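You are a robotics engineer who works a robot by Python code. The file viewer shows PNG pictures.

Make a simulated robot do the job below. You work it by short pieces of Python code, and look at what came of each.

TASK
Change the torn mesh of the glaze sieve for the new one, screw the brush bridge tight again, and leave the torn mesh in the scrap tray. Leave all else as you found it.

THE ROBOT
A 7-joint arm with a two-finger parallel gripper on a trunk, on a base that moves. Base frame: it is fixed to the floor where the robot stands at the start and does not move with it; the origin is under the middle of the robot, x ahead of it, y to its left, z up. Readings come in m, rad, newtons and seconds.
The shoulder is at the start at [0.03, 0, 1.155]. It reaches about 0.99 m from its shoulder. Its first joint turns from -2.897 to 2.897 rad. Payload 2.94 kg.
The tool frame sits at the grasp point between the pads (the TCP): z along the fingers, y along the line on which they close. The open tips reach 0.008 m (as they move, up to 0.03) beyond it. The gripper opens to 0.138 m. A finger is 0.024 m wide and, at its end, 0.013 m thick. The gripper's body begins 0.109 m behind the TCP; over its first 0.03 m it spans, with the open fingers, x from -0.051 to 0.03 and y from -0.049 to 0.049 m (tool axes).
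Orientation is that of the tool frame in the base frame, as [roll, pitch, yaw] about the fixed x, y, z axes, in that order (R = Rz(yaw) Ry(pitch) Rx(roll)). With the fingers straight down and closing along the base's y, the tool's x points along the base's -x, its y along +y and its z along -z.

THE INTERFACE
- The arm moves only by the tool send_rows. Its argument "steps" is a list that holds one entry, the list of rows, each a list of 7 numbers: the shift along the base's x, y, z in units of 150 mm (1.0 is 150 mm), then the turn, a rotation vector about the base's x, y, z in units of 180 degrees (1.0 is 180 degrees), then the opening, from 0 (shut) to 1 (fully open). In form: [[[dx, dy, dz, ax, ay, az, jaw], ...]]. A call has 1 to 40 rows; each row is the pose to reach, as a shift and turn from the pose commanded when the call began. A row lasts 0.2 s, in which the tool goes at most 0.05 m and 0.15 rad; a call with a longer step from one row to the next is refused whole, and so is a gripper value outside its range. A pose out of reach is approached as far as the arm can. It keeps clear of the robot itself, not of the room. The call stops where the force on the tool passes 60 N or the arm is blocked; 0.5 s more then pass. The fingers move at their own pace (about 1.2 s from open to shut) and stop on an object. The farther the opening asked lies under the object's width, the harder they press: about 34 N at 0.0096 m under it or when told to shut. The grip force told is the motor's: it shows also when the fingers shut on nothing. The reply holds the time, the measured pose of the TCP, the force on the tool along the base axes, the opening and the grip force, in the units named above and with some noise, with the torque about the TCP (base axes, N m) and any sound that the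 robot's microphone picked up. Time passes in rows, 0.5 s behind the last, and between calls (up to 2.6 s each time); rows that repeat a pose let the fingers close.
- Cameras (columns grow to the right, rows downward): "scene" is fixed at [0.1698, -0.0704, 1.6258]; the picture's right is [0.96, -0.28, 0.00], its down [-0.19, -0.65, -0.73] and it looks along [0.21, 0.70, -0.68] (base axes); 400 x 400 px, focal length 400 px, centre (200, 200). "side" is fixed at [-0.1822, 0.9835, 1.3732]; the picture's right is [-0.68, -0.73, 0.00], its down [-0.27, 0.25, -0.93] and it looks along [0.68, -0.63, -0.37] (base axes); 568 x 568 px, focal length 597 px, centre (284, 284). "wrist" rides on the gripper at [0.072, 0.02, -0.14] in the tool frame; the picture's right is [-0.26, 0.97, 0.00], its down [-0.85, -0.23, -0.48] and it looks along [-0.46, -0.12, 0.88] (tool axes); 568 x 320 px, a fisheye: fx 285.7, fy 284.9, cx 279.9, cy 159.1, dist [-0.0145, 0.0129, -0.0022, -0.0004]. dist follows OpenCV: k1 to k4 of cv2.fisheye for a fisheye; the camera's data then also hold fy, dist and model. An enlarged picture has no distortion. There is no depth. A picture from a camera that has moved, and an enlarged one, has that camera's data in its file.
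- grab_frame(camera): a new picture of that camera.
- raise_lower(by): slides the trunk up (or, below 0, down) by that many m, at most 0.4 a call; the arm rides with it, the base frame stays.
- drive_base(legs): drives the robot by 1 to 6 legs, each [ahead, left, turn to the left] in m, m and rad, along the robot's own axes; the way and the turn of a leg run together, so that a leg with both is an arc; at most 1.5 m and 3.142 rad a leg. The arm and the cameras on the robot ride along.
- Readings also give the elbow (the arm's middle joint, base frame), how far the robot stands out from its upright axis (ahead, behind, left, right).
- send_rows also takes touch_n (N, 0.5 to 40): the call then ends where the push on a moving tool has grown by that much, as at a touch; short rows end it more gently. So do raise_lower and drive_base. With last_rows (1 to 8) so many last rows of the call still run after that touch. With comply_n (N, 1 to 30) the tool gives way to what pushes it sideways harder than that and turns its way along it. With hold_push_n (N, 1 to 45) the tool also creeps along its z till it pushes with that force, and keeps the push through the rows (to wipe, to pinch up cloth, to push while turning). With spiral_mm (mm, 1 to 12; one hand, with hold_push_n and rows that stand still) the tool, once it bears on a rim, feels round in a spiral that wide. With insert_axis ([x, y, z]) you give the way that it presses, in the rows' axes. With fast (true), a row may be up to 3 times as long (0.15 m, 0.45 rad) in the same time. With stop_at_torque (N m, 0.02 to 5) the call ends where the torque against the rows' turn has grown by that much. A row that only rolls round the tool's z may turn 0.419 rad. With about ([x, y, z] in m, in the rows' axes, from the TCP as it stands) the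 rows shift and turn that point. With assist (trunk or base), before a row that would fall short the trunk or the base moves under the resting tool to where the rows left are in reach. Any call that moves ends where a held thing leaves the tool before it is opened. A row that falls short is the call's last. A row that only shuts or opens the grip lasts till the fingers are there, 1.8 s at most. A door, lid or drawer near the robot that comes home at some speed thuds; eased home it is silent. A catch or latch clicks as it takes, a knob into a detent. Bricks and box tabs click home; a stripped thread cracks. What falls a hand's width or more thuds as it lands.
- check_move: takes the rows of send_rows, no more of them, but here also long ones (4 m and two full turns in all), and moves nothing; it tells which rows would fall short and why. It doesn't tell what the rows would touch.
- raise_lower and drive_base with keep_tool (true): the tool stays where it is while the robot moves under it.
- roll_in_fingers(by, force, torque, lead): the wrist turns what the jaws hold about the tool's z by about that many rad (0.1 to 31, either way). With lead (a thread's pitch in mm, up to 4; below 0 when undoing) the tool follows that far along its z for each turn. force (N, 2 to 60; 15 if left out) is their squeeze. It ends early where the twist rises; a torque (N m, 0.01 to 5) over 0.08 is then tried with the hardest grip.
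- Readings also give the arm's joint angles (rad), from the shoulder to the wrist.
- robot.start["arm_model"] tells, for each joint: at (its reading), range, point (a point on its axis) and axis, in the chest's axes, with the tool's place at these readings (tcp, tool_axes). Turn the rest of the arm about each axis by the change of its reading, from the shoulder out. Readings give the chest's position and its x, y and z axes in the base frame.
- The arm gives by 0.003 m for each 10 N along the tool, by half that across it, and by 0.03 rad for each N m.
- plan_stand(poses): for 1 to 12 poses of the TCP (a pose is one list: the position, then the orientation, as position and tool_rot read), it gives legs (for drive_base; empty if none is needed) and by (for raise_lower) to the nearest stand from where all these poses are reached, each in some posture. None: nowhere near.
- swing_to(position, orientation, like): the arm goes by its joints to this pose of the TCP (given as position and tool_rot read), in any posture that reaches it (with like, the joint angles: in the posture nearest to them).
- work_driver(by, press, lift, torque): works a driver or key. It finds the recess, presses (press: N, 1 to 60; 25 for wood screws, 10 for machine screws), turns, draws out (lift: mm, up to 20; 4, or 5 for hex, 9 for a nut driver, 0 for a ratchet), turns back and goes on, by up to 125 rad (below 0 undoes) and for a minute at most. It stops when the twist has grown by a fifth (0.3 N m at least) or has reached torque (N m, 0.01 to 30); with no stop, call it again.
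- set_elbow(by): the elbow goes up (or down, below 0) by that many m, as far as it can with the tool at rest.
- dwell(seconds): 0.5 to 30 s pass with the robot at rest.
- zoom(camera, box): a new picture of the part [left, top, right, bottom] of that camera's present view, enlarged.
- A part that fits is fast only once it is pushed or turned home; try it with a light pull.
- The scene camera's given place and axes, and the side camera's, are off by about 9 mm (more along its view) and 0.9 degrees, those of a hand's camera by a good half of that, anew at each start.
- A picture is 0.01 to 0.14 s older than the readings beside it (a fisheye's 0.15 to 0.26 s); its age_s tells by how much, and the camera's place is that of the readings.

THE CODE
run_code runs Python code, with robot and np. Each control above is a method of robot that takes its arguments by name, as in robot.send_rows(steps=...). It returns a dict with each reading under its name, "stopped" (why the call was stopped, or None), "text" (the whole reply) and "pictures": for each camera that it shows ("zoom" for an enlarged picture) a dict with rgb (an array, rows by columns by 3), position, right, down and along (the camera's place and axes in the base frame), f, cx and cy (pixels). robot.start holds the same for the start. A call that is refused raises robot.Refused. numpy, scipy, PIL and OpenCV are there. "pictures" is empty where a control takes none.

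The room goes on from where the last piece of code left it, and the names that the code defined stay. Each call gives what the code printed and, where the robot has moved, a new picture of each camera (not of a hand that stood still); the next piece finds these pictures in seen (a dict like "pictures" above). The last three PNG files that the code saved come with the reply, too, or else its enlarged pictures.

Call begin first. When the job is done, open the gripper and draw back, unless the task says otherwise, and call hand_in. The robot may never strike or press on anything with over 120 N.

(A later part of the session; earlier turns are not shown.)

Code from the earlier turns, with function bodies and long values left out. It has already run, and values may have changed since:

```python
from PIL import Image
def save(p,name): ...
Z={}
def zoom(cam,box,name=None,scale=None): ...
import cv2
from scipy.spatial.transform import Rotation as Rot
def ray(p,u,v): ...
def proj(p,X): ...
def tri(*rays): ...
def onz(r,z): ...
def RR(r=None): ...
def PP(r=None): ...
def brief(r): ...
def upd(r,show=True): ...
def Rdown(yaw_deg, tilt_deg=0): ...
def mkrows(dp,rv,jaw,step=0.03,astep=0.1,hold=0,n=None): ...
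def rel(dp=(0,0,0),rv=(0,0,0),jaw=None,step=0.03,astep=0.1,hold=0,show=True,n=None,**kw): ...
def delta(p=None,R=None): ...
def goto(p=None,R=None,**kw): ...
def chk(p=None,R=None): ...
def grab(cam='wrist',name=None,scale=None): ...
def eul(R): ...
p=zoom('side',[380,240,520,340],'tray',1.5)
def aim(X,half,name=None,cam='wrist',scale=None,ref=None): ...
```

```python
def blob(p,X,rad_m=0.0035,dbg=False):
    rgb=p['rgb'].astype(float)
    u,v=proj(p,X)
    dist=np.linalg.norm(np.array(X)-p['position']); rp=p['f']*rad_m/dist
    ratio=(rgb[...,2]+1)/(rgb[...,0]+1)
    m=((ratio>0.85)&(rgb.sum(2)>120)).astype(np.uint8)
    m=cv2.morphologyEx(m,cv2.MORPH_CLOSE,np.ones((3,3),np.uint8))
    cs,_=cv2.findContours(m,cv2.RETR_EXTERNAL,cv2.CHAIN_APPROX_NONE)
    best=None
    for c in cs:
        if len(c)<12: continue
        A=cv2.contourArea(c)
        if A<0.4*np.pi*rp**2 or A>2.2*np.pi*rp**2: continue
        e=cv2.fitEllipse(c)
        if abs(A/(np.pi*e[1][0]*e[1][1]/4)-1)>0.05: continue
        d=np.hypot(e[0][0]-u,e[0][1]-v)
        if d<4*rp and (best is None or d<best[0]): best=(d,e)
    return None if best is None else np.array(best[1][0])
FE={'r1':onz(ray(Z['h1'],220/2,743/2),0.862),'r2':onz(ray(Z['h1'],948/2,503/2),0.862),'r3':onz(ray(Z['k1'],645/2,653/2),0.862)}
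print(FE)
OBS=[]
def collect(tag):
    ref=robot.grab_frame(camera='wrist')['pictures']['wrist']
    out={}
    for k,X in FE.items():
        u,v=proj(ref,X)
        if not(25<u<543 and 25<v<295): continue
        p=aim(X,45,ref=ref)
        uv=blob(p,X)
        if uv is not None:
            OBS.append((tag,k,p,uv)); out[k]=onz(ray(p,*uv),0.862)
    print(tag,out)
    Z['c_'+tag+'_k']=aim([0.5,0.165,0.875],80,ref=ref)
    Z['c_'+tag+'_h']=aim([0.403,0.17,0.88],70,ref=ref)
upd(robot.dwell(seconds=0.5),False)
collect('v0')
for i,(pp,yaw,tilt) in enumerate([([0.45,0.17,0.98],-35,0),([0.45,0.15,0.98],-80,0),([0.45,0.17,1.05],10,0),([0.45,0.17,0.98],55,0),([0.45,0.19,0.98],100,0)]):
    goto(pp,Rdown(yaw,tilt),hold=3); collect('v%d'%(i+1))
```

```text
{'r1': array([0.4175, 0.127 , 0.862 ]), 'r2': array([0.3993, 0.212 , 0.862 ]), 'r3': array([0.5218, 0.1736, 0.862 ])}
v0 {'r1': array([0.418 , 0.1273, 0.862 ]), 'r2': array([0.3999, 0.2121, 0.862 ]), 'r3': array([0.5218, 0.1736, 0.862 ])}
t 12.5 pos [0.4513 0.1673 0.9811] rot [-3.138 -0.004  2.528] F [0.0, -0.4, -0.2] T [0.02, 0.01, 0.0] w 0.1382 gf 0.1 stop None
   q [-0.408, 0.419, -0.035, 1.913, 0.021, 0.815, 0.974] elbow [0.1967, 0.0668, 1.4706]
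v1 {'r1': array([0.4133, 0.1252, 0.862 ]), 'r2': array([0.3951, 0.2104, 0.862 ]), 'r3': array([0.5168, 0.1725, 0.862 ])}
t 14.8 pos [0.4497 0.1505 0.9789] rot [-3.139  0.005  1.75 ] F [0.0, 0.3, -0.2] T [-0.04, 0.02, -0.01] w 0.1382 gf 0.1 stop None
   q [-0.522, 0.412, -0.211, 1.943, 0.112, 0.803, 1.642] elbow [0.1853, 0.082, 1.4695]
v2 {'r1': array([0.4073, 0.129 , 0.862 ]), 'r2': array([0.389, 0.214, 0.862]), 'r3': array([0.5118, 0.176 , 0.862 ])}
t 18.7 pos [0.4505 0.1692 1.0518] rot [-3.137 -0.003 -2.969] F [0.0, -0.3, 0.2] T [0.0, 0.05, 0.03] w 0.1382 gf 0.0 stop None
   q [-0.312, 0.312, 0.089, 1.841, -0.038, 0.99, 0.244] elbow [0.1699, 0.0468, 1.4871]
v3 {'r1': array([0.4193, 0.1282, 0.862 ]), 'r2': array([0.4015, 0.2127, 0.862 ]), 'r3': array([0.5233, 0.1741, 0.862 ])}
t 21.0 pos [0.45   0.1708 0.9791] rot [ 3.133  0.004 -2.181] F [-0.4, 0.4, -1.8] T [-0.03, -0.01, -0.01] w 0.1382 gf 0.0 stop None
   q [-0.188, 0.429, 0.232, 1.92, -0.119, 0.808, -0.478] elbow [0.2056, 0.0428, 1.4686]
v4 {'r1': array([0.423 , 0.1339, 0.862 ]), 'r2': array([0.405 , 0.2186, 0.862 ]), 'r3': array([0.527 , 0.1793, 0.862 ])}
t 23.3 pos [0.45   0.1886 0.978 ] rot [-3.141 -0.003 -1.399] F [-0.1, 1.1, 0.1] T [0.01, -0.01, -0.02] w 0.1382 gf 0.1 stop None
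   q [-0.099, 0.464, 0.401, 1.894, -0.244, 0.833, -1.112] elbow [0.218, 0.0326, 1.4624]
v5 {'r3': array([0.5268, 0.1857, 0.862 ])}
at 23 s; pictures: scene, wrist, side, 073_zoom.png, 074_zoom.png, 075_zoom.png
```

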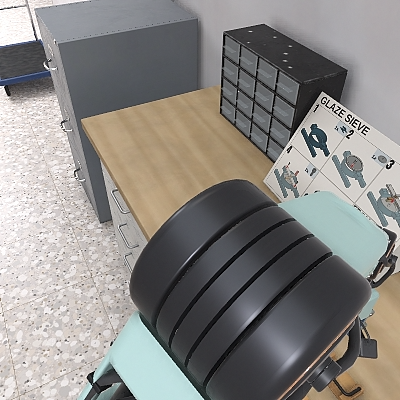

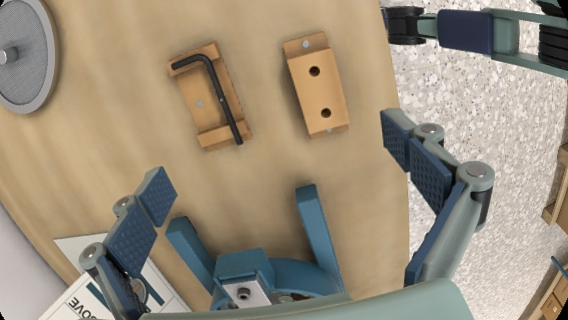

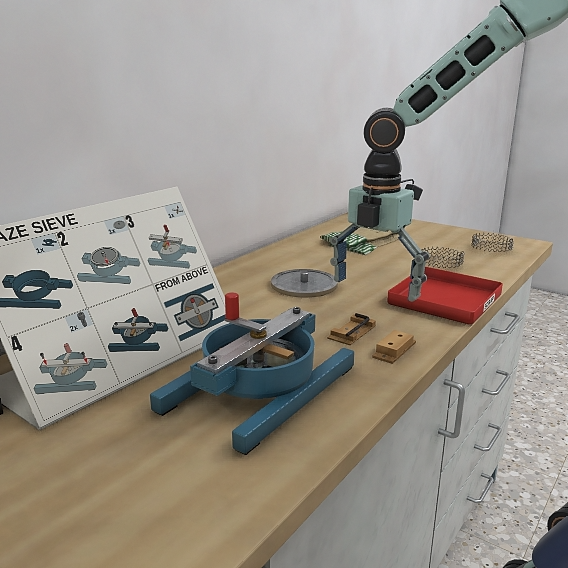

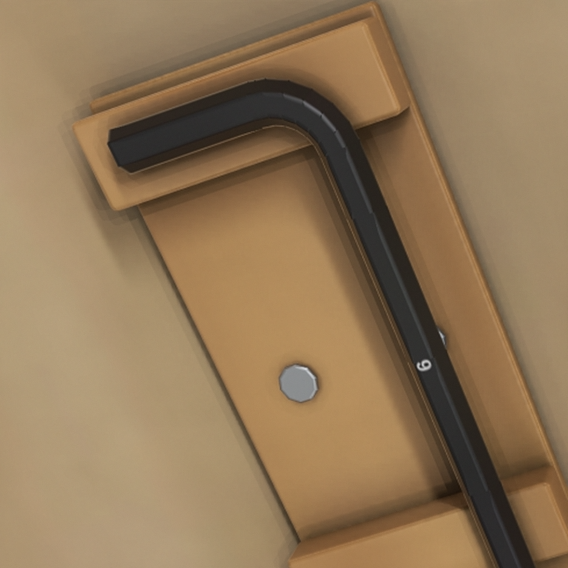

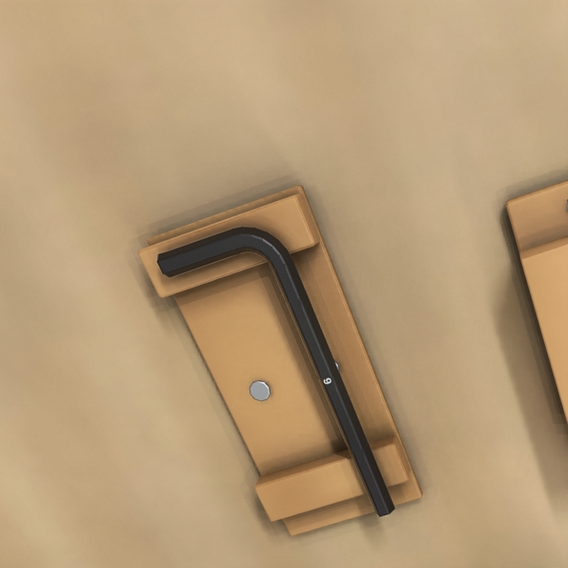

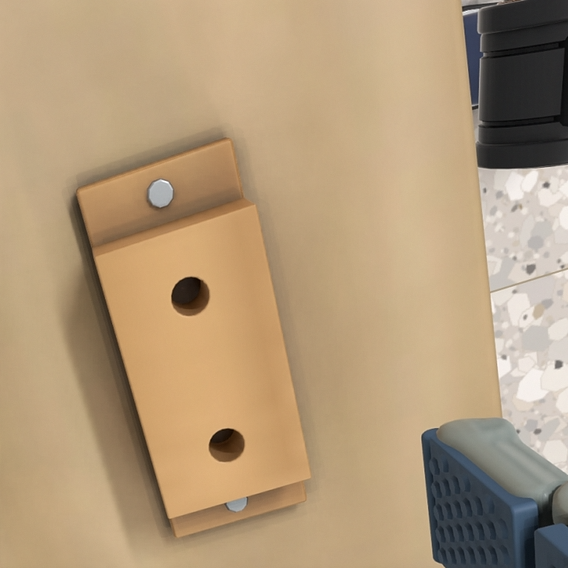

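```python
FE={'r1':np.array([0.4150,0.134,0.862]),'r2':np.array([0.397,0.219,0.862]),'r3':np.array([0.519,0.180,0.862])}
collect('v5b')
def Rw(axis,deg): return Rot.from_rotvec(np.array(axis,float)/np.linalg.norm(axis)*np.radians(deg)).as_matrix()
views=[([0.46,0.15,0.98],Rw([1,0,0],20)@Rdown(100)),([0.46,0.17,0.98],Rw([0,1,0],22)@Rdown(30)),([0.43,0.17,0.97],Rw([0,1,0],-20)@Rdown(10)),([0.45,0.15,0.98],Rw([1,0,0],-20)@Rdown(-20)),([0.42,0.17,0.94],Rdown(10))]
for i,(pp,R) in enumerate(views):
    goto(pp,R,hold=3,show=False); collect('t%d'%i)
from scipy.optimize import least_squares
def corr(p,x=None):
    x=HE if x is None else x
    C=np.c_[p['right'],p['down'],p['along']]
    U,_,Vt=np.linalg.svd(C); C=U@Vt
    C2=C@Rot.from_rotvec(x[3:6]).as_matrix()
    q=dict(p); q['position']=p['position']+C@x[:3]; q['right'],q['down'],q['along']=C2.T
    return q
names=list(FE)
def res(x):
    out=[]
    for tag,k,p,uv in OBS:
        X=x[6+3*names.index(k):9+3*names.index(k)]
        q=corr(p,x[:6]); out+=list((proj(q,X)-uv)/p['f']*np.linalg.norm(X-q['position'])*1000)
    return np.array(out)
x0=np.r_[np.zeros(6),np.concatenate([FE[k] for k in names])]
s=least_squares(res,x0,x_scale=0.001); HE=s.x[:6]
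print(HE,np.degrees(HE[3:]),s.x[6:].reshape(-1,3),np.sqrt(np.mean(s.fun**2)))
for o,e in zip(OBS,s.fun.reshape(-1,2)): print(o[0],o[1],e)
print(np.sqrt(np.diag(np.linalg.inv(s.jac.T@s.jac)))*np.sqrt(np.mean(s.fun**2)))
```

```text
v5b {'r1': array([0.4228, 0.1404, 0.862 ]), 'r3': array([0.5268, 0.1857, 0.862 ])}
t0 {'r1': array([0.4228, 0.1418, 0.862 ]), 'r3': array([0.5282, 0.1868, 0.862 ])}
t1 {'r1': array([0.42 , 0.13 , 0.862]), 'r2': array([0.4018, 0.2138, 0.862 ]), 'r3': array([0.5235, 0.1761, 0.862 ])}
t2 {'r1': array([0.4211, 0.1277, 0.862 ]), 'r3': array([0.5246, 0.1739, 0.862 ])}
t3 {'r3': array([0.5216, 0.1715, 0.862 ])}
t4 {'r1': array([0.4192, 0.1279, 0.862 ]), 'r2': array([0.401 , 0.2123, 0.862 ]), 'r3': array([0.5219, 0.1739, 0.862 ])}
[ 0.008  -0.0048 -0.0093 -0.0063 -0.0037  0.0011] [-0.3588 -0.2125  0.0651] [[0.4139 0.1345 0.8639]
 [0.3955 0.2205 0.8642]
 [0.5212 0.1813 0.8615]] 0.5386699617262368
v0 r1 [0.5979 1.5699]
v0 r2 [0.144  1.6094]
v0 r3 [0.4339 1.1638]
v1 r1 [ 0.3006 -1.1491]
v1 r2 [-0.3263 -0.7848]
v1 r3 [ 0.5994 -0.1096]
v2 r1 [-0.2175 -0.7297]
v2 r2 [-0.4313 -0.1323]
v2 r3 [ 0.2806 -0.3824]
v3 r1 [-0.6176  0.0931]
v3 r2 [-0.2458 -0.6226]
v3 r3 [0.0647 0.4147]
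v4 r1 [-0.7317 -0.0222]
v4 r2 [-0.4766 -0.3103]
v4 r3 [-0.2862 -0.1725]
v5 r3 [0.3718 0.0956]
v5b r1 [ 0.7761 -0.1487]
v5b r3 [0.292  0.0455]
t0 r1 [ 0.911  -0.1462]
t0 r3 [ 0.7276 -0.2903]
t1 r1 [0.1009 0.2242]
t1 r2 [0.1782 0.2373]
t1 r3 [-0.5109  0.0572]
t2 r1 [-0.5945  0.3914]
t2 r3 [-0.0312  0.0001]
t3 r3 [-0.8962 -0.3162]
t4 r1 [-0.1368 -0.1768]
t4 r2 [-0.2693 -0.0414]
t4 r3 [ 0.0373 -0.2868]
[0.0012 0.0011 0.0012 0.0036 0.0046 0.004  0.0003 0.0003 0.0008 0.0004 0.0004 0.0012 0.0005 0.0004 0.0008]
at 35 s; pictures: scene, wrist, side, 113_zoom.png, 114_zoom.png, 115_zoom.png
```

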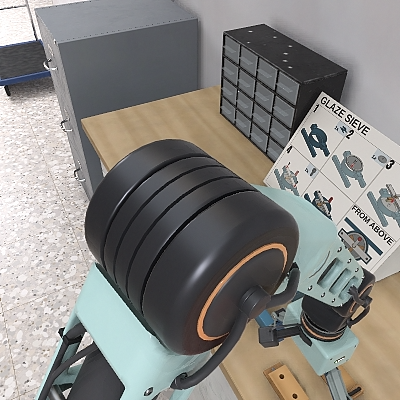

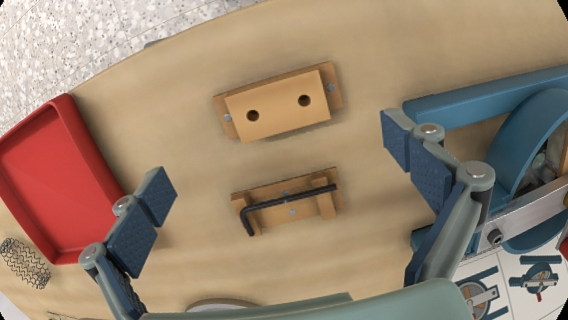

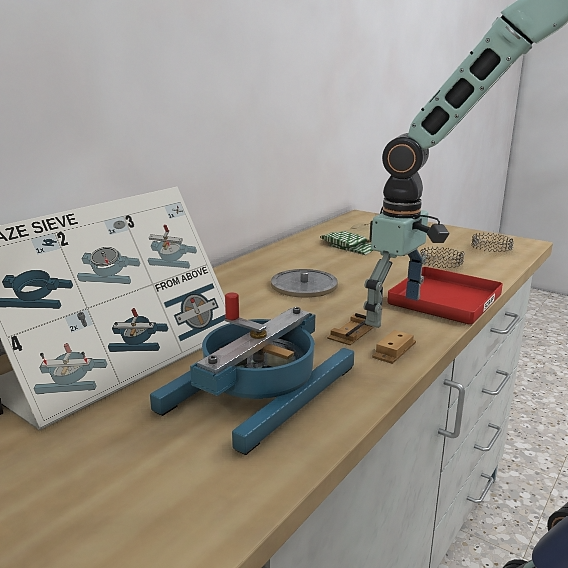

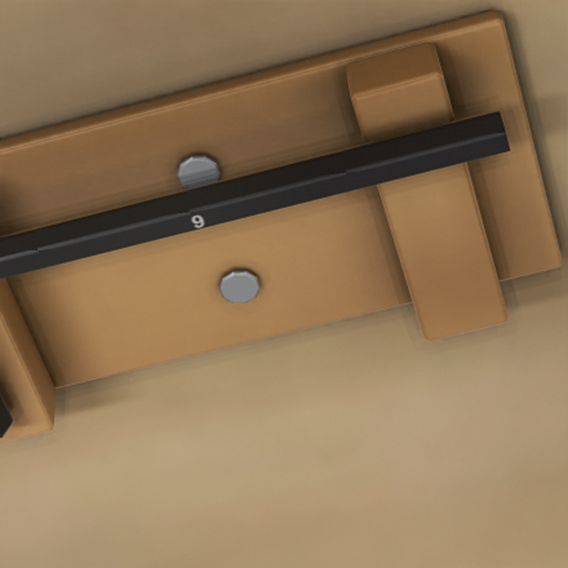

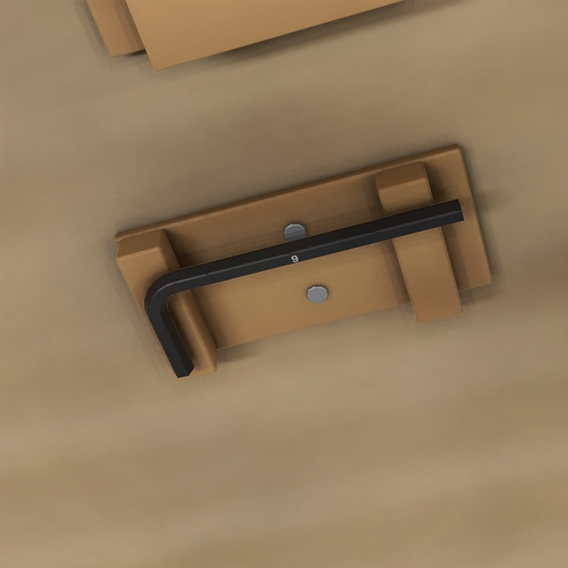

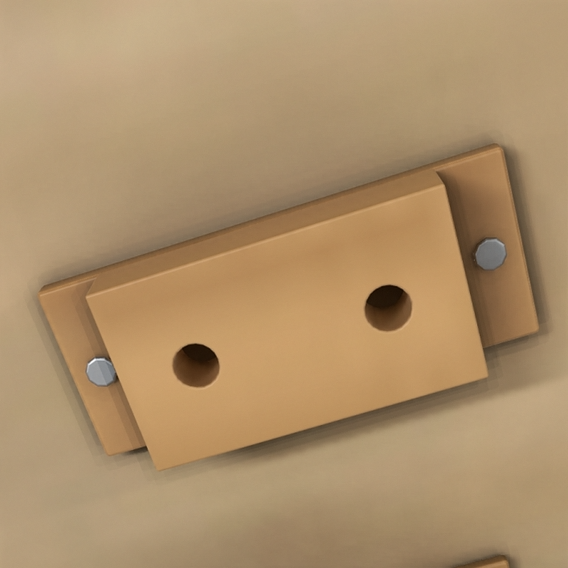

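```python
def ortho(p,c,z=None,half=0.06,res=0.00015,name=None,grid=0.01,ax=None,fix=True):
    q=corr(p) if fix else p
    n=int(2*half/res)
    a=(np.arange(n)-n/2)*res
    # image right = -Y, image up = +X (as the robot sees it)
    e1,e2=(np.array([0,-1.,0]),np.array([-1.,0,0])) if ax is None else ax
    c=np.array(c,float)
    X=c[None,None]+a[None,:,None]*e1+a[:,None,None]*e2
    d=X-q['position']; cz=d@q['along']
    mu=(q['cx']+q['f']*(d@q['right'])/cz).astype(np.float32); mv=(q['cy']+q['f']*(d@q['down'])/cz).astype(np.float32)
    im=cv2.remap(q['rgb'],mu,mv,cv2.INTER_CUBIC)
    if grid:
        ov=im.copy()
        for k in range(-int(half/grid),int(half/grid)+1):
            t=int(round(n/2+k*grid/res))
            cv2.line(ov,(t,0),(t,n),(0,255,0) if k else (255,0,0),1); cv2.line(ov,(0,t),(n,t),(0,255,0) if k else (255,0,0),1)
        im=cv2.addWeighted(ov,0.4,im,0.6,0)
    if name: Image.fromarray(im).save(name+'.png')
    return im
def mosaic(ims,name,cols=2):
    while len(ims)%cols: ims=ims+[np.zeros_like(ims[0])]
    Image.fromarray(np.vstack([np.hstack(ims[i:i+cols]) for i in range(0,len(ims),cols)])).save(name+'.png')
mosaic([ortho(Z['c_%s_k'%t],[0.52,0.18,0.88],res=0.0002) for t in ['t4','v2','v5','t2']],'a')
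mosaic([ortho(Z['c_%s_h'%t],[0.405,0.177,0.88],res=0.0002) for t in ['t4','v2','v5','t1']],'b')
```

```text
at 35 s; pictures: a.png, b.png
```

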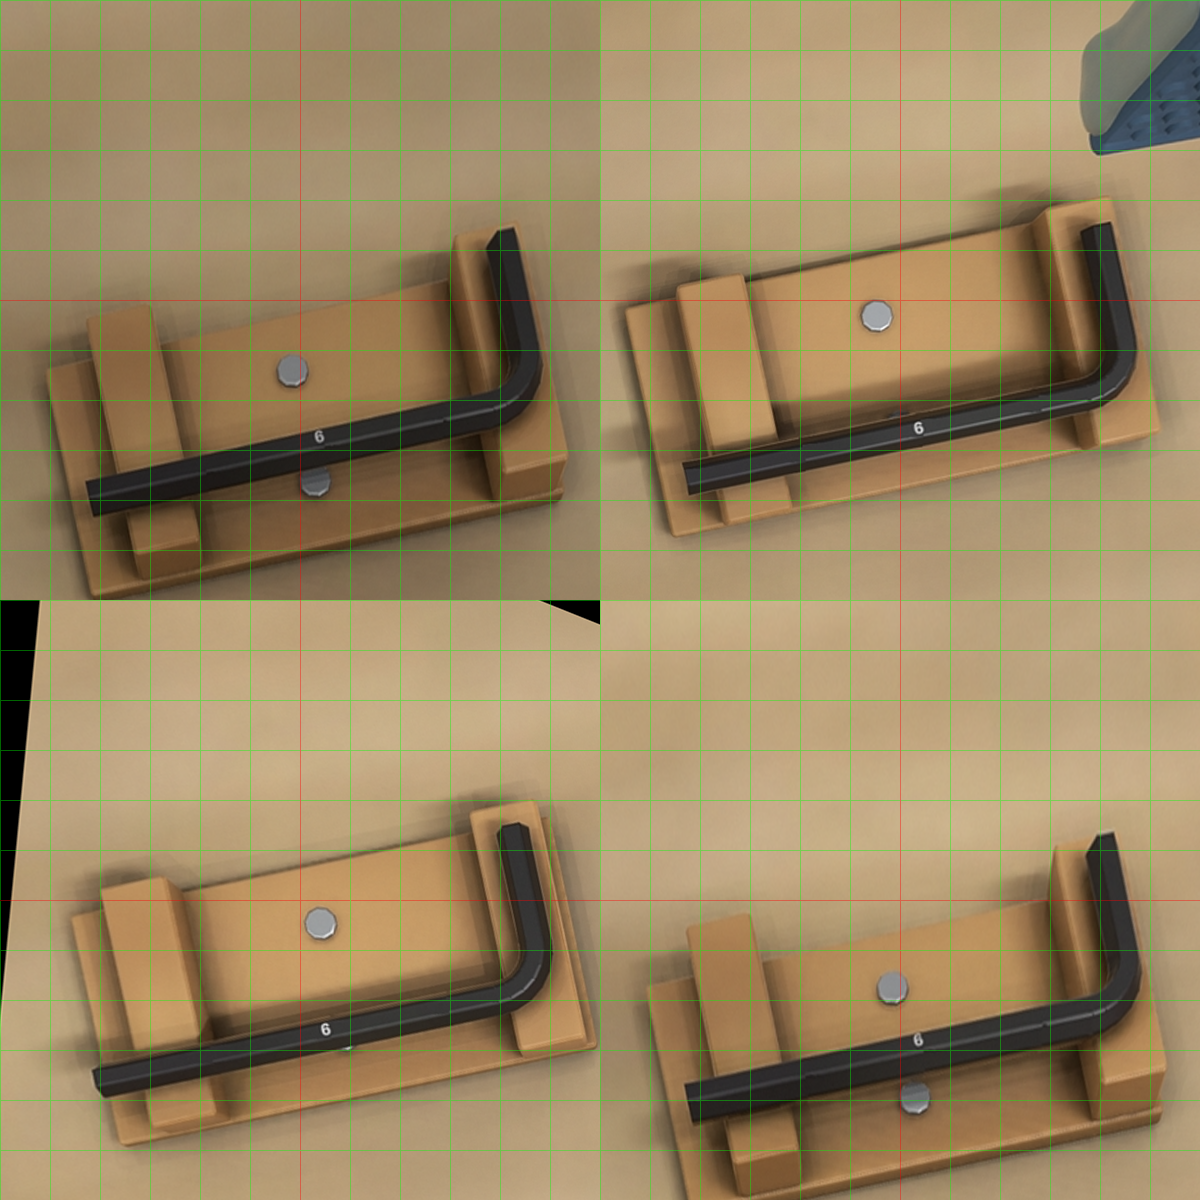

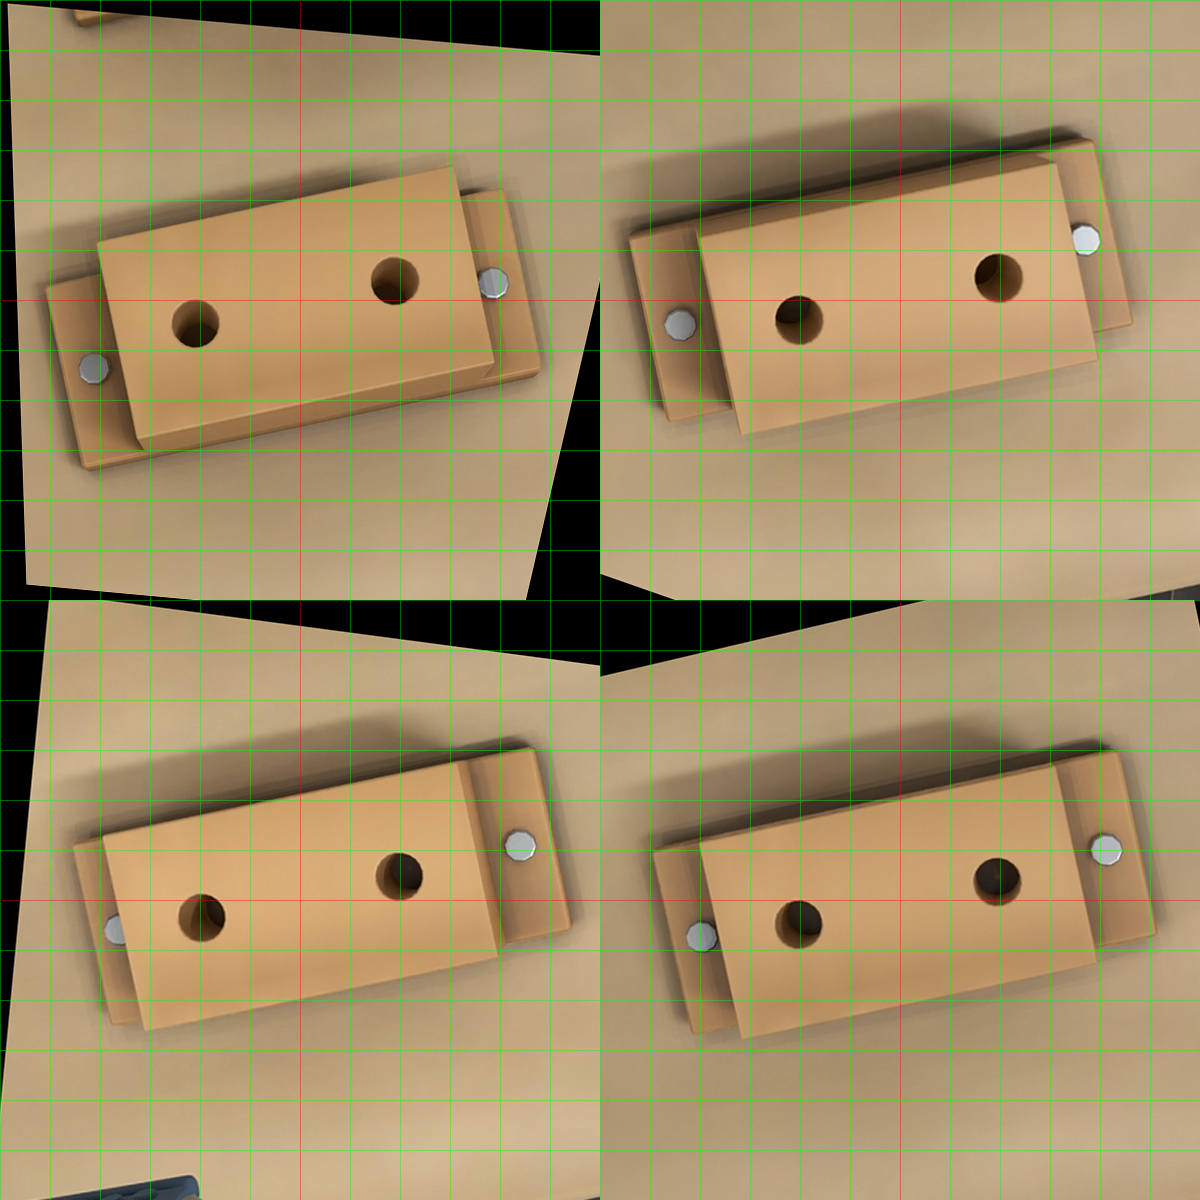

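```python
goto([0.45,0.17,0.98],Rdown(-79),hold=2)
rel(jaw=0.0,hold=3)
def T2W(t): return PP()+RR()@np.array(t,float)
p=aim(T2W([0,0,0.01]),70,'f0',scale=2)
p=aim(T2W([0,0,-0.03]),60,'f1',cam='side',scale=2)
for t in [[0,0,0],[0,0,0.03],[0.012,0,0.03],[-0.012,0,0.03],[0.012,0,0.0]]:
    print(t,proj(corr(Z['f0']),T2W(t))*2,proj(Z['f1'],T2W(t))*2)
```

```text
t 39.0 pos [0.4509 0.1694 0.9796] rot [-3.139 -0.001  1.757] F [-0.6, -0.3, -0.5] T [0.03, 0.03, 0.02] w 0.1382 gf 0.1 stop None
   q [-0.651, 0.44, -0.33, 1.918, 0.194, 0.815, 1.6] elbow [0.1806, 0.1032, 1.4679]
t 41.0 pos [0.4507 0.1693 0.9796] rot [-3.139 -0.001  1.757] F [-1.1, 0.2, 0.6] T [0.01, 0.01, -0.01] w 0.0003 gf 26.5 stop None
   q [-0.651, 0.44, -0.33, 1.918, 0.194, 0.815, 1.6] elbow [0.1806, 0.1032, 1.4679]
[0, 0, 0] [472.0466 682.2247] [560.3296 714.2082]
[0, 0, 0.03] [488.0913 511.0933] [552.0014 857.7721]
[0.012, 0, 0.03] [448.358  388.6764] [522.1389 876.878 ]
[-0.012, 0, 0.03] [525.6175 626.71  ] [581.3811 838.975 ]
[0.012, 0, 0.0] [425.3246 545.8136] [530.2348 732.3156]
at 41 s; pictures: scene, wrist, side, f0.png, f1.png
```

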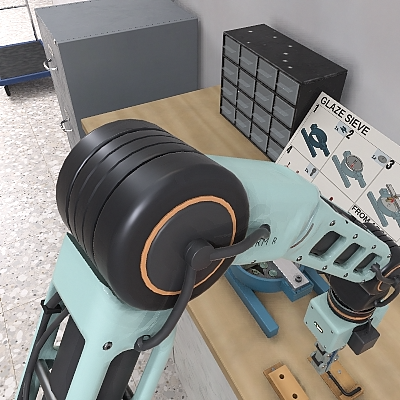

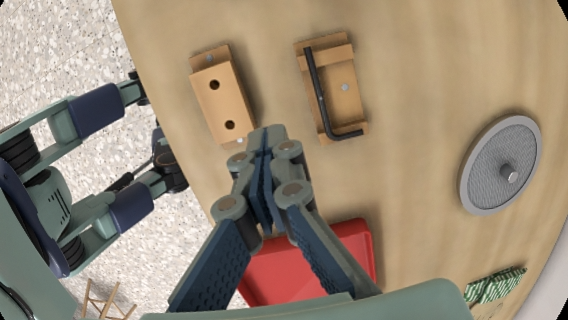

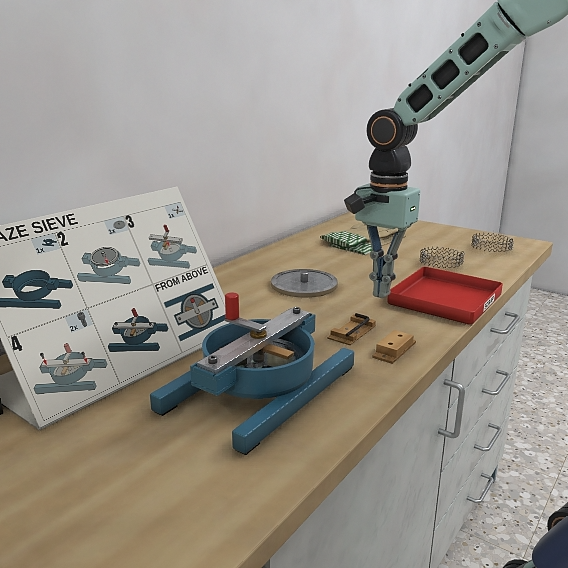

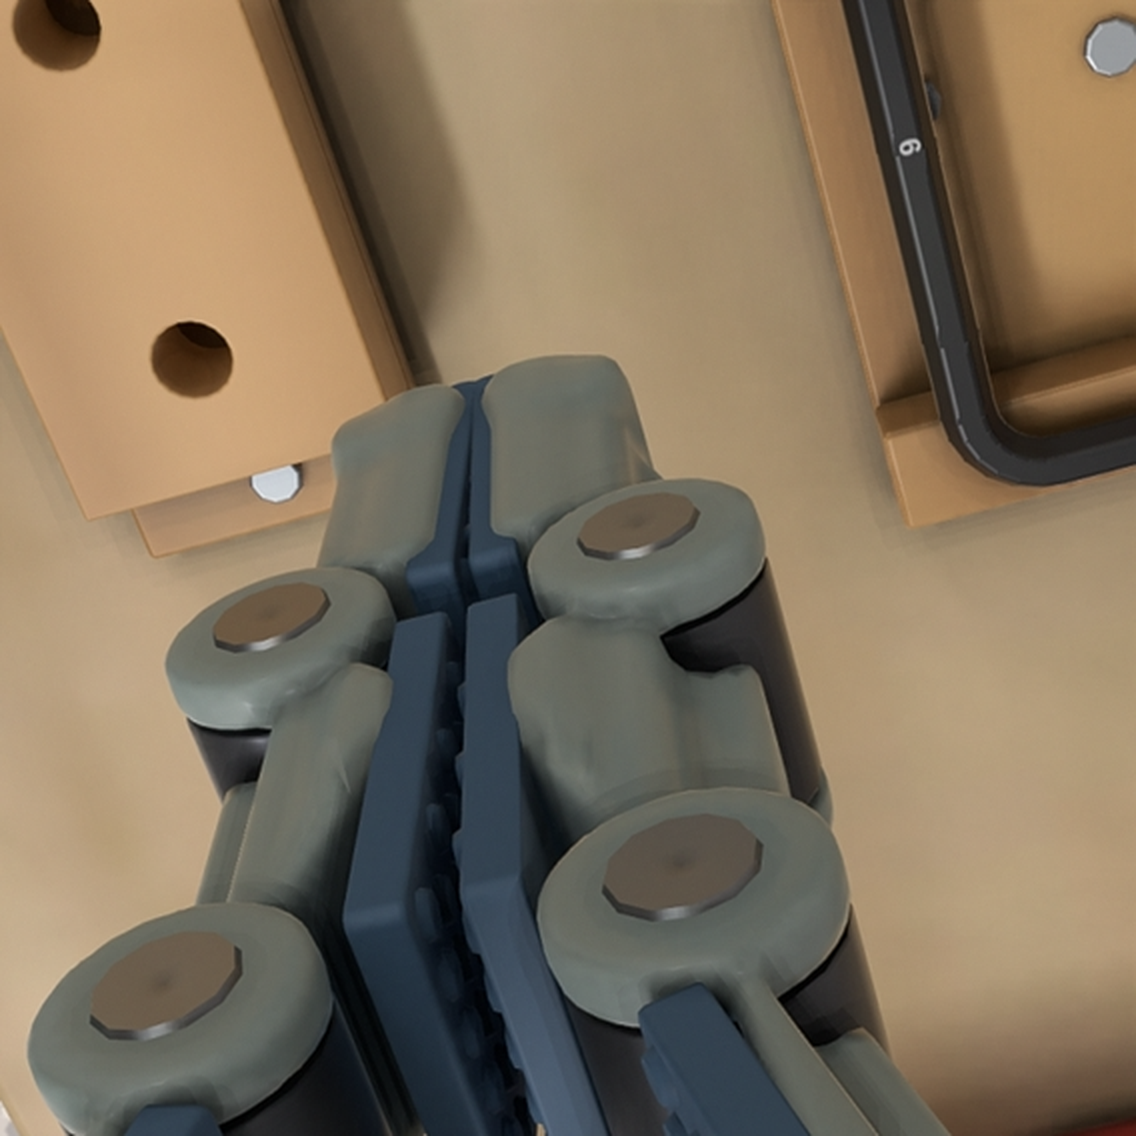

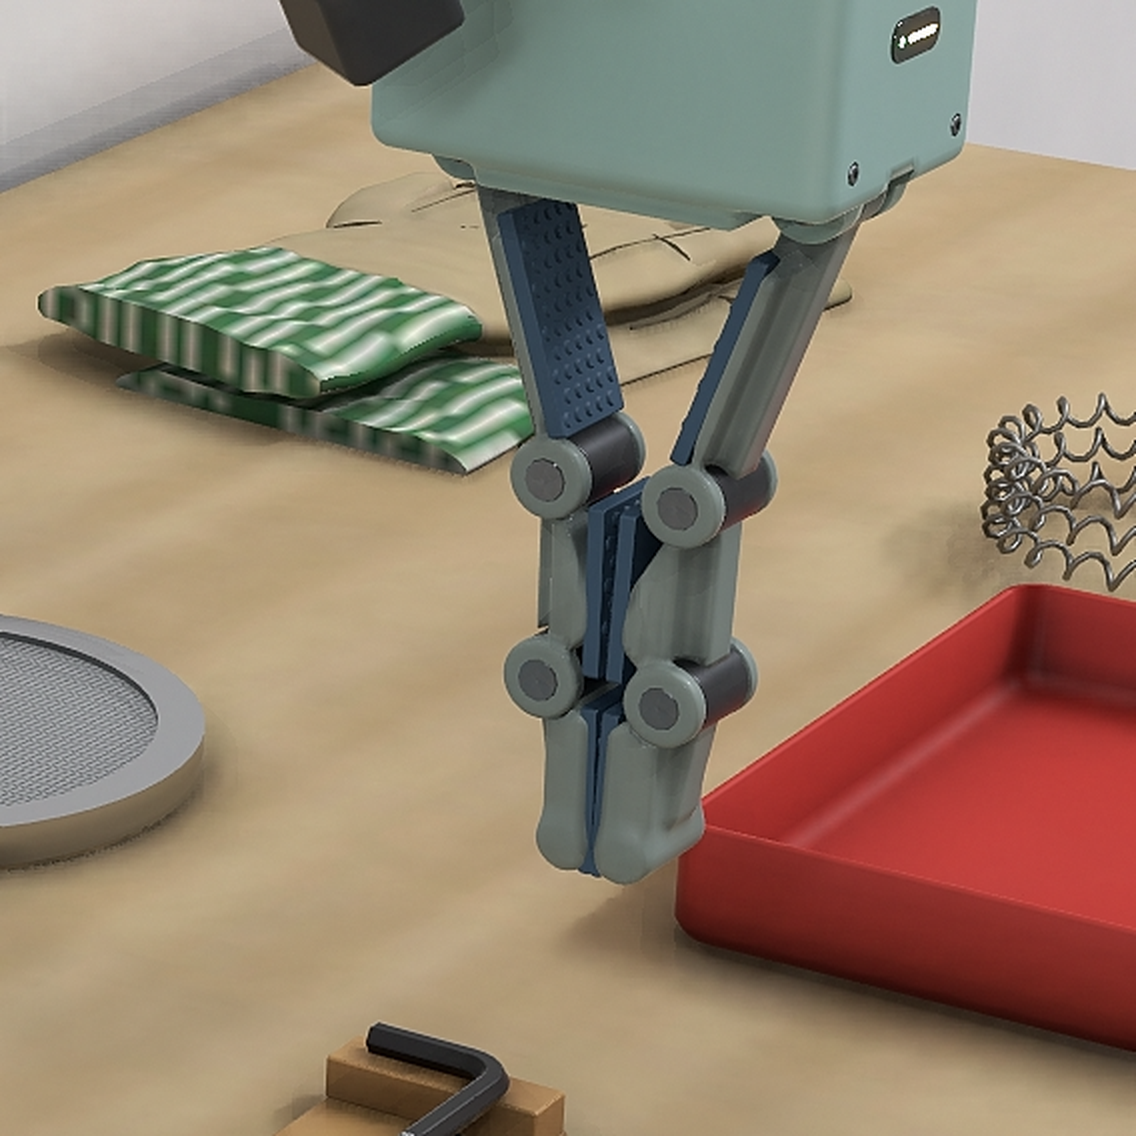

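```python
goto([0.405,0.178,0.93],Rdown(-79),hold=2)
r=rel([0,0,-0.025],step=0.001,touch_n=2.0); print(r['text'])
r=upd(robot.dwell(seconds=0.5))
Z['tb_w']=aim(T2W([0,0,0.03]),50,'tb_w'); Z['tb_s']=aim(T2W([0,0,0.02]),45,'tb_s',cam='side')
rel([0,0,0.02],hold=1)
goto([0.46,0.26,0.93],hold=1,show=False)
goto([0.46,0.255,0.90],hold=2)
r=rel([0,0,-0.025],step=0.001,touch_n=2.0)
r=upd(robot.dwell(seconds=0.5))
Z['tt_s']=aim(T2W([0,0,0.02]),45,'tt_s',cam='side')
rel([0,0,0.05],hold=1)
```

```text
t 42.1 pos [0.4037 0.1773 0.9297] rot [ 3.14  -0.001  1.768] F [0.5, 0.5, 0.5] T [0.0, 0.0, -0.07] w 0.0003 gf 26.6 stop None
   q [-0.696, 0.454, -0.297, 2.086, 0.222, 0.632, 1.621] elbow [0.1816, 0.1107, 1.4643]
t 47.2 pos [0.4044 0.1783 0.9092] rot [-3.141 -0.001  1.768] F [0.8, -0.7, 0.9] T [-0.05, 0.0, -0.04] w 0.0003 gf 26.2 stop stopped in row 23: the force on the tool changed by as much as was asked; the commanded pose now lies on the row's line, as far along as the tool got
   q [-0.681, 0.501, -0.278, 2.091, 0.246, 0.581, 1.604] elbow [0.1917, 0.1223, 1.4544]
time: 47.2
position: [0.4044, 0.1783, 0.9092]
tool_rot: [-3.141, -0.001, 1.768]
force: [0.8, -0.7, 0.9]
ft_torque: [-0.05, 0.0, -0.04]
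width: 0.0003
grip_force: 26.2
joint angles: [-0.681, 0.501, -0.278, 2.091, 0.246, 0.581, 1.604]
elbow: [0.1917, 0.1223, 1.4544]
joints allow a turn about the tool's z of: [2.094, -5.76]
trunk travel left (down, up): [-0.375, 0.079]
robot x, y, heading: [-0.0028, 0.0003, -0.002]
stands out: [0.456, 0.283, 0.283, 0.283]
chest position: [-0.0008, -0.0012, 1.1552]
chest axes: [[1.0, 0.0, 0.0], [0.0, 1.0, 0.0], [0.0, 0.0, 1.0]]
stopped in row 23: the force on the tool changed by as much as was asked; the commanded pose now lies on the row's line, as far along as the tool got
t 47.7 pos [0.4045 0.1784 0.9092] rot [-3.141 -0.001  1.768] F [0.8, 0.0, 0.0] T [-0.04, 0.01, -0.01] w 0.0003 gf 26.3 stop None
   q [-0.681, 0.501, -0.278, 2.091, 0.246, 0.581, 1.604] elbow [0.1914, 0.1195, 1.4551]
t 48.5 pos [0.4048 0.1799 0.9284] rot [-3.141 -0.001  1.768] F [0.1, 0.5, -0.7] T [0.01, 0.03, -0.03] w 0.0003 gf 26.5 stop None
   q [-0.696, 0.457, -0.297, 2.079, 0.223, 0.635, 1.623] elbow [0.1804, 0.1132, 1.4643]
t 50.4 pos [0.4608 0.254  0.9014] rot [-3.139 -0.003  1.768] F [-0.4, 0.2, 1.5] T [0.01, -0.03, 0.03] w 0.0003 gf 26.7 stop None
   q [-0.735, 0.677, -0.264, 1.778, 0.253, 0.721, 1.709] elbow [0.2228, 0.1637, 1.4148]
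t 54.2 pos [0.4584 0.2565 0.8864] rot [-3.139 -0.003  1.768] F [0.8, -0.2, 0.7] T [0.02, 0.01, 0.02] w 0.0003 gf 26.2 stop stopped in row 16: the force on the tool changed by as much as was asked; the commanded pose now lies on the row's line, as far along as the tool got
   q [-0.733, 0.705, -0.255, 1.778, 0.264, 0.691, 1.705] elbow [0.2279, 0.1655, 1.4063]
t 54.7 pos [0.4584 0.2565 0.8864] rot [-3.139 -0.003  1.768] F [0.8, -0.4, -0.4] T [-0.01, 0.02, 0.01] w 0.0003 gf 26.5 stop None
   q [-0.731, 0.705, -0.255, 1.778, 0.264, 0.691, 1.705] elbow [0.2282, 0.1654, 1.4066]
t 55.6 pos [0.4598 0.2573 0.9368] rot [-3.139 -0.003  1.766] F [-0.4, 0.0, -0.7] T [0.03, -0.01, 0.02] w 0.0003 gf 26.6 stop None
   q [-0.757, 0.613, -0.284, 1.77, 0.232, 0.792, 1.733] elbow [0.2083, 0.1559, 1.4287]
at 56 s; pictures: scene, wrist, side, tb_w.png, tb_s.png, tt_s.png
```

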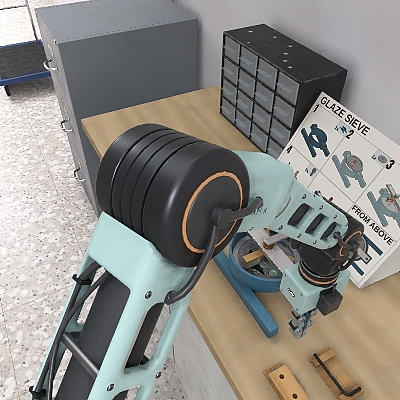

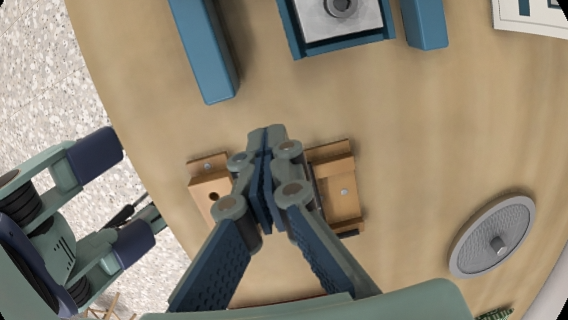

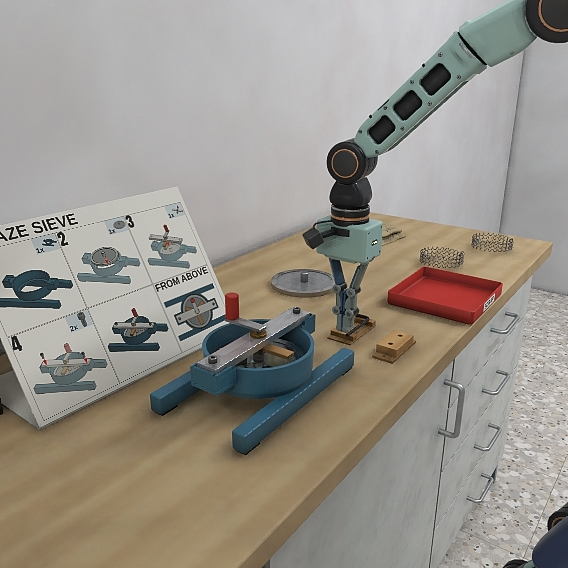

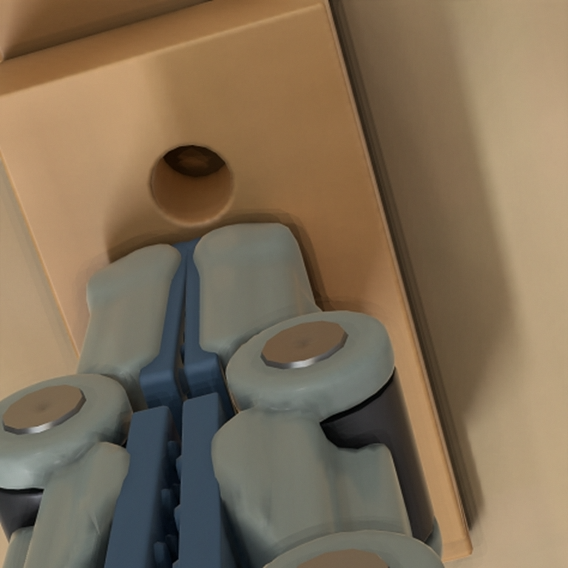

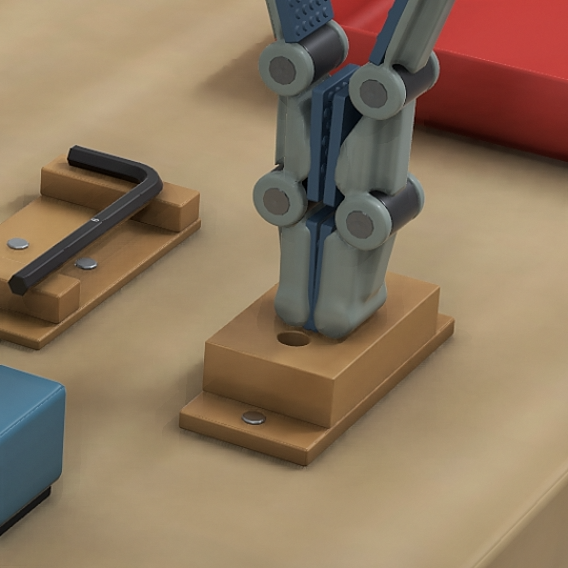

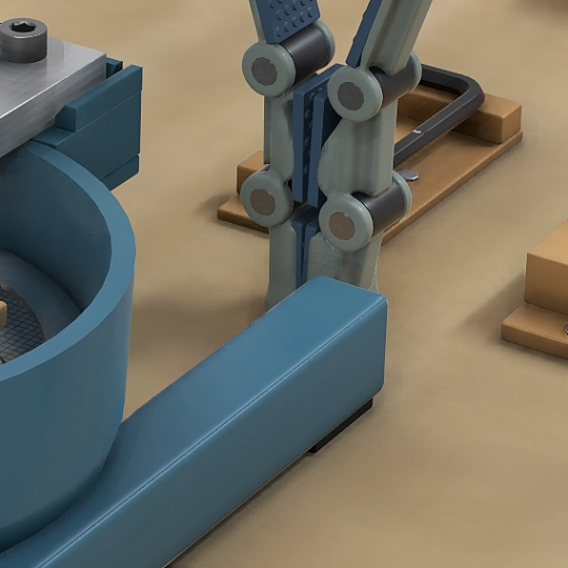

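```python
goto([0.46,0.18,0.94],hold=0,show=False)
rel(jaw=0.6,hold=2,show=False)
FE={k:s.x[6+3*i:9+3*i]+np.array([0.004,-0.003,0]) for i,k in enumerate(names)}
_blob=blob
def collect2(tag):
    ref=robot.grab_frame(camera='wrist')['pictures']['wrist']
    out={}
    for i,k in enumerate(names):
        X=s.x[6+3*i:9+3*i]
        u,v=proj(corr(ref),X)
        if not(25<u<543 and 25<v<295): continue
        p=aim(X,48,ref=corr(ref))
        uv=blob(corr(p),X)
        if uv is not None:
            OBS.append((tag,k,p,uv)); out[k]=onz(ray(corr(p),*uv),0.863)
    print(tag,out)
for i,(pp,yaw) in enumerate([([0.52,0.17,0.925],-80),([0.515,0.175,0.925],-35),([0.51,0.18,0.925],10),([0.515,0.185,0.925],55),([0.52,0.19,0.925],100),([0.53,0.185,0.925],145),([0.525,0.18,0.925],175),([0.47,0.18,0.925],120),([0.42,0.18,0.925],55),([0.40,0.18,0.925],10),([0.41,0.18,0.925],-50),([0.46,0.18,0.925],-120)]):
    goto(pp,Rdown(yaw),hold=4,show=False); collect2('l%d'%i)
x0=s.x
s=least_squares(res,x0,x_scale=0.001,loss='soft_l1',f_scale=0.5); HE=s.x[:6]
print(HE,np.degrees(HE[3:]),s.x[6:].reshape(-1,3),np.sqrt(np.mean(s.fun**2)))
for o,e in zip(OBS,s.fun.reshape(-1,2)): print(o[0],o[1],e)
```

```text
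l0 {'r2': array([0.3933, 0.2222, 0.863 ]), 'r3': array([0.5207, 0.1827, 0.863 ])}
l1 {'r3': array([0.5198, 0.183 , 0.863 ])}
l2 {'r3': array([0.5195, 0.1836, 0.863 ])}
l3 {'r3': array([0.5189, 0.1818, 0.863 ])}
l4 {'r1': array([0.4128, 0.1346, 0.863 ]), 'r3': array([0.5199, 0.1809, 0.863 ])}
l5 {'r3': array([0.52  , 0.1804, 0.863 ])}
l6 {'r1': array([0.4125, 0.1331, 0.863 ]), 'r3': array([0.5205, 0.18  , 0.863 ])}
l7 {'r1': array([0.4133, 0.1353, 0.863 ]), 'r3': array([0.5207, 0.1818, 0.863 ])}
l8 {'r1': array([0.4143, 0.1346, 0.863 ])}
l9 {'r1': array([0.415 , 0.1354, 0.863 ]), 'r2': array([0.3962, 0.2231, 0.863 ]), 'r3': array([0.5207, 0.1834, 0.863 ])}
l10 {'r2': array([0.3975, 0.2221, 0.863 ])}
l11 {'r1': array([0.4144, 0.1331, 0.863 ]), 'r2': array([0.3954, 0.2205, 0.863 ]), 'r3': array([0.5223, 0.1815, 0.863 ])}
[ 0.0042 -0.0031 -0.0073 -0.0008  0.01    0.0022] [-0.044   0.5757  0.1269] [[0.4147 0.1349 0.865 ]
 [0.396  0.2204 0.8652]
 [0.5203 0.1817 0.8627]] 0.6636922537585136
v0 r1 [0.757  1.6101]
v0 r2 [0.6284 1.5273]
v0 r3 [0.48   1.0399]
v1 r1 [ 0.4854 -1.257 ]
v1 r2 [ 0.3942 -1.4689]
v1 r3 [ 0.5098 -0.701 ]
v2 r1 [-0.0399 -1.1992]
v2 r2 [-0.2559 -1.4476]
v2 r3 [ 0.0527 -1.158 ]
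v3 r1 [-1.2052  0.3824]
v3 r2 [-0.7485 -0.311 ]
v3 r3 [-0.7483  0.2601]
v4 r1 [-0.6199  0.0121]
v4 r2 [-0.4451 -0.2375]
v4 r3 [-0.2458  0.0744]
v5 r3 [0.319  0.1161]
v5b r1 [ 0.6765 -0.4288]
v5b r3 [0.2403 0.0666]
t0 r1 [ 0.9971 -0.0625]
t0 r3 [0.9575 0.0432]
t1 r1 [-0.0926  0.2851]
t1 r2 [0.1644 0.2115]
t1 r3 [-0.1938  0.0352]
t2 r1 [0.0928 0.384 ]
t2 r3 [0.0495 0.0927]
t3 r3 [-0.5386 -0.9235]
t4 r1 [0.3757 0.1502]
t4 r2 [ 0.6998 -0.0726]
t4 r3 [0.535  0.0537]
l0 r2 [0.8869 0.8312]
l0 r3 [0.4257 0.0628]
l1 r3 [0.2683 0.46  ]
l2 r3 [-1.1203  0.1523]
l3 r3 [-0.3655  0.142 ]
l4 r1 [ 0.1696 -0.2024]
l4 r3 [ 0.4136 -0.1335]
l5 r3 [-0.3049 -0.0248]
l6 r1 [-1.124   0.1097]
l6 r3 [-0.8295 -0.0083]
l7 r1 [ 0.6124 -1.1428]
l7 r3 [ 0.6081 -1.008 ]
l8 r1 [ 0.2873 -0.1823]
l9 r1 [-0.9677  0.1741]
l9 r2 [-1.4577  0.1397]
l9 r3 [-1.6583  0.1221]
l10 r2 [-1.0726  0.3201]
l11 r1 [-0.7691 -0.0547]
l11 r2 [-0.5632  0.2177]
l11 r3 [-0.5312  0.3302]
at 90 s; pictures: scene, wrist, side, 195_zoom.png, 196_zoom.png, 197_zoom.png
```

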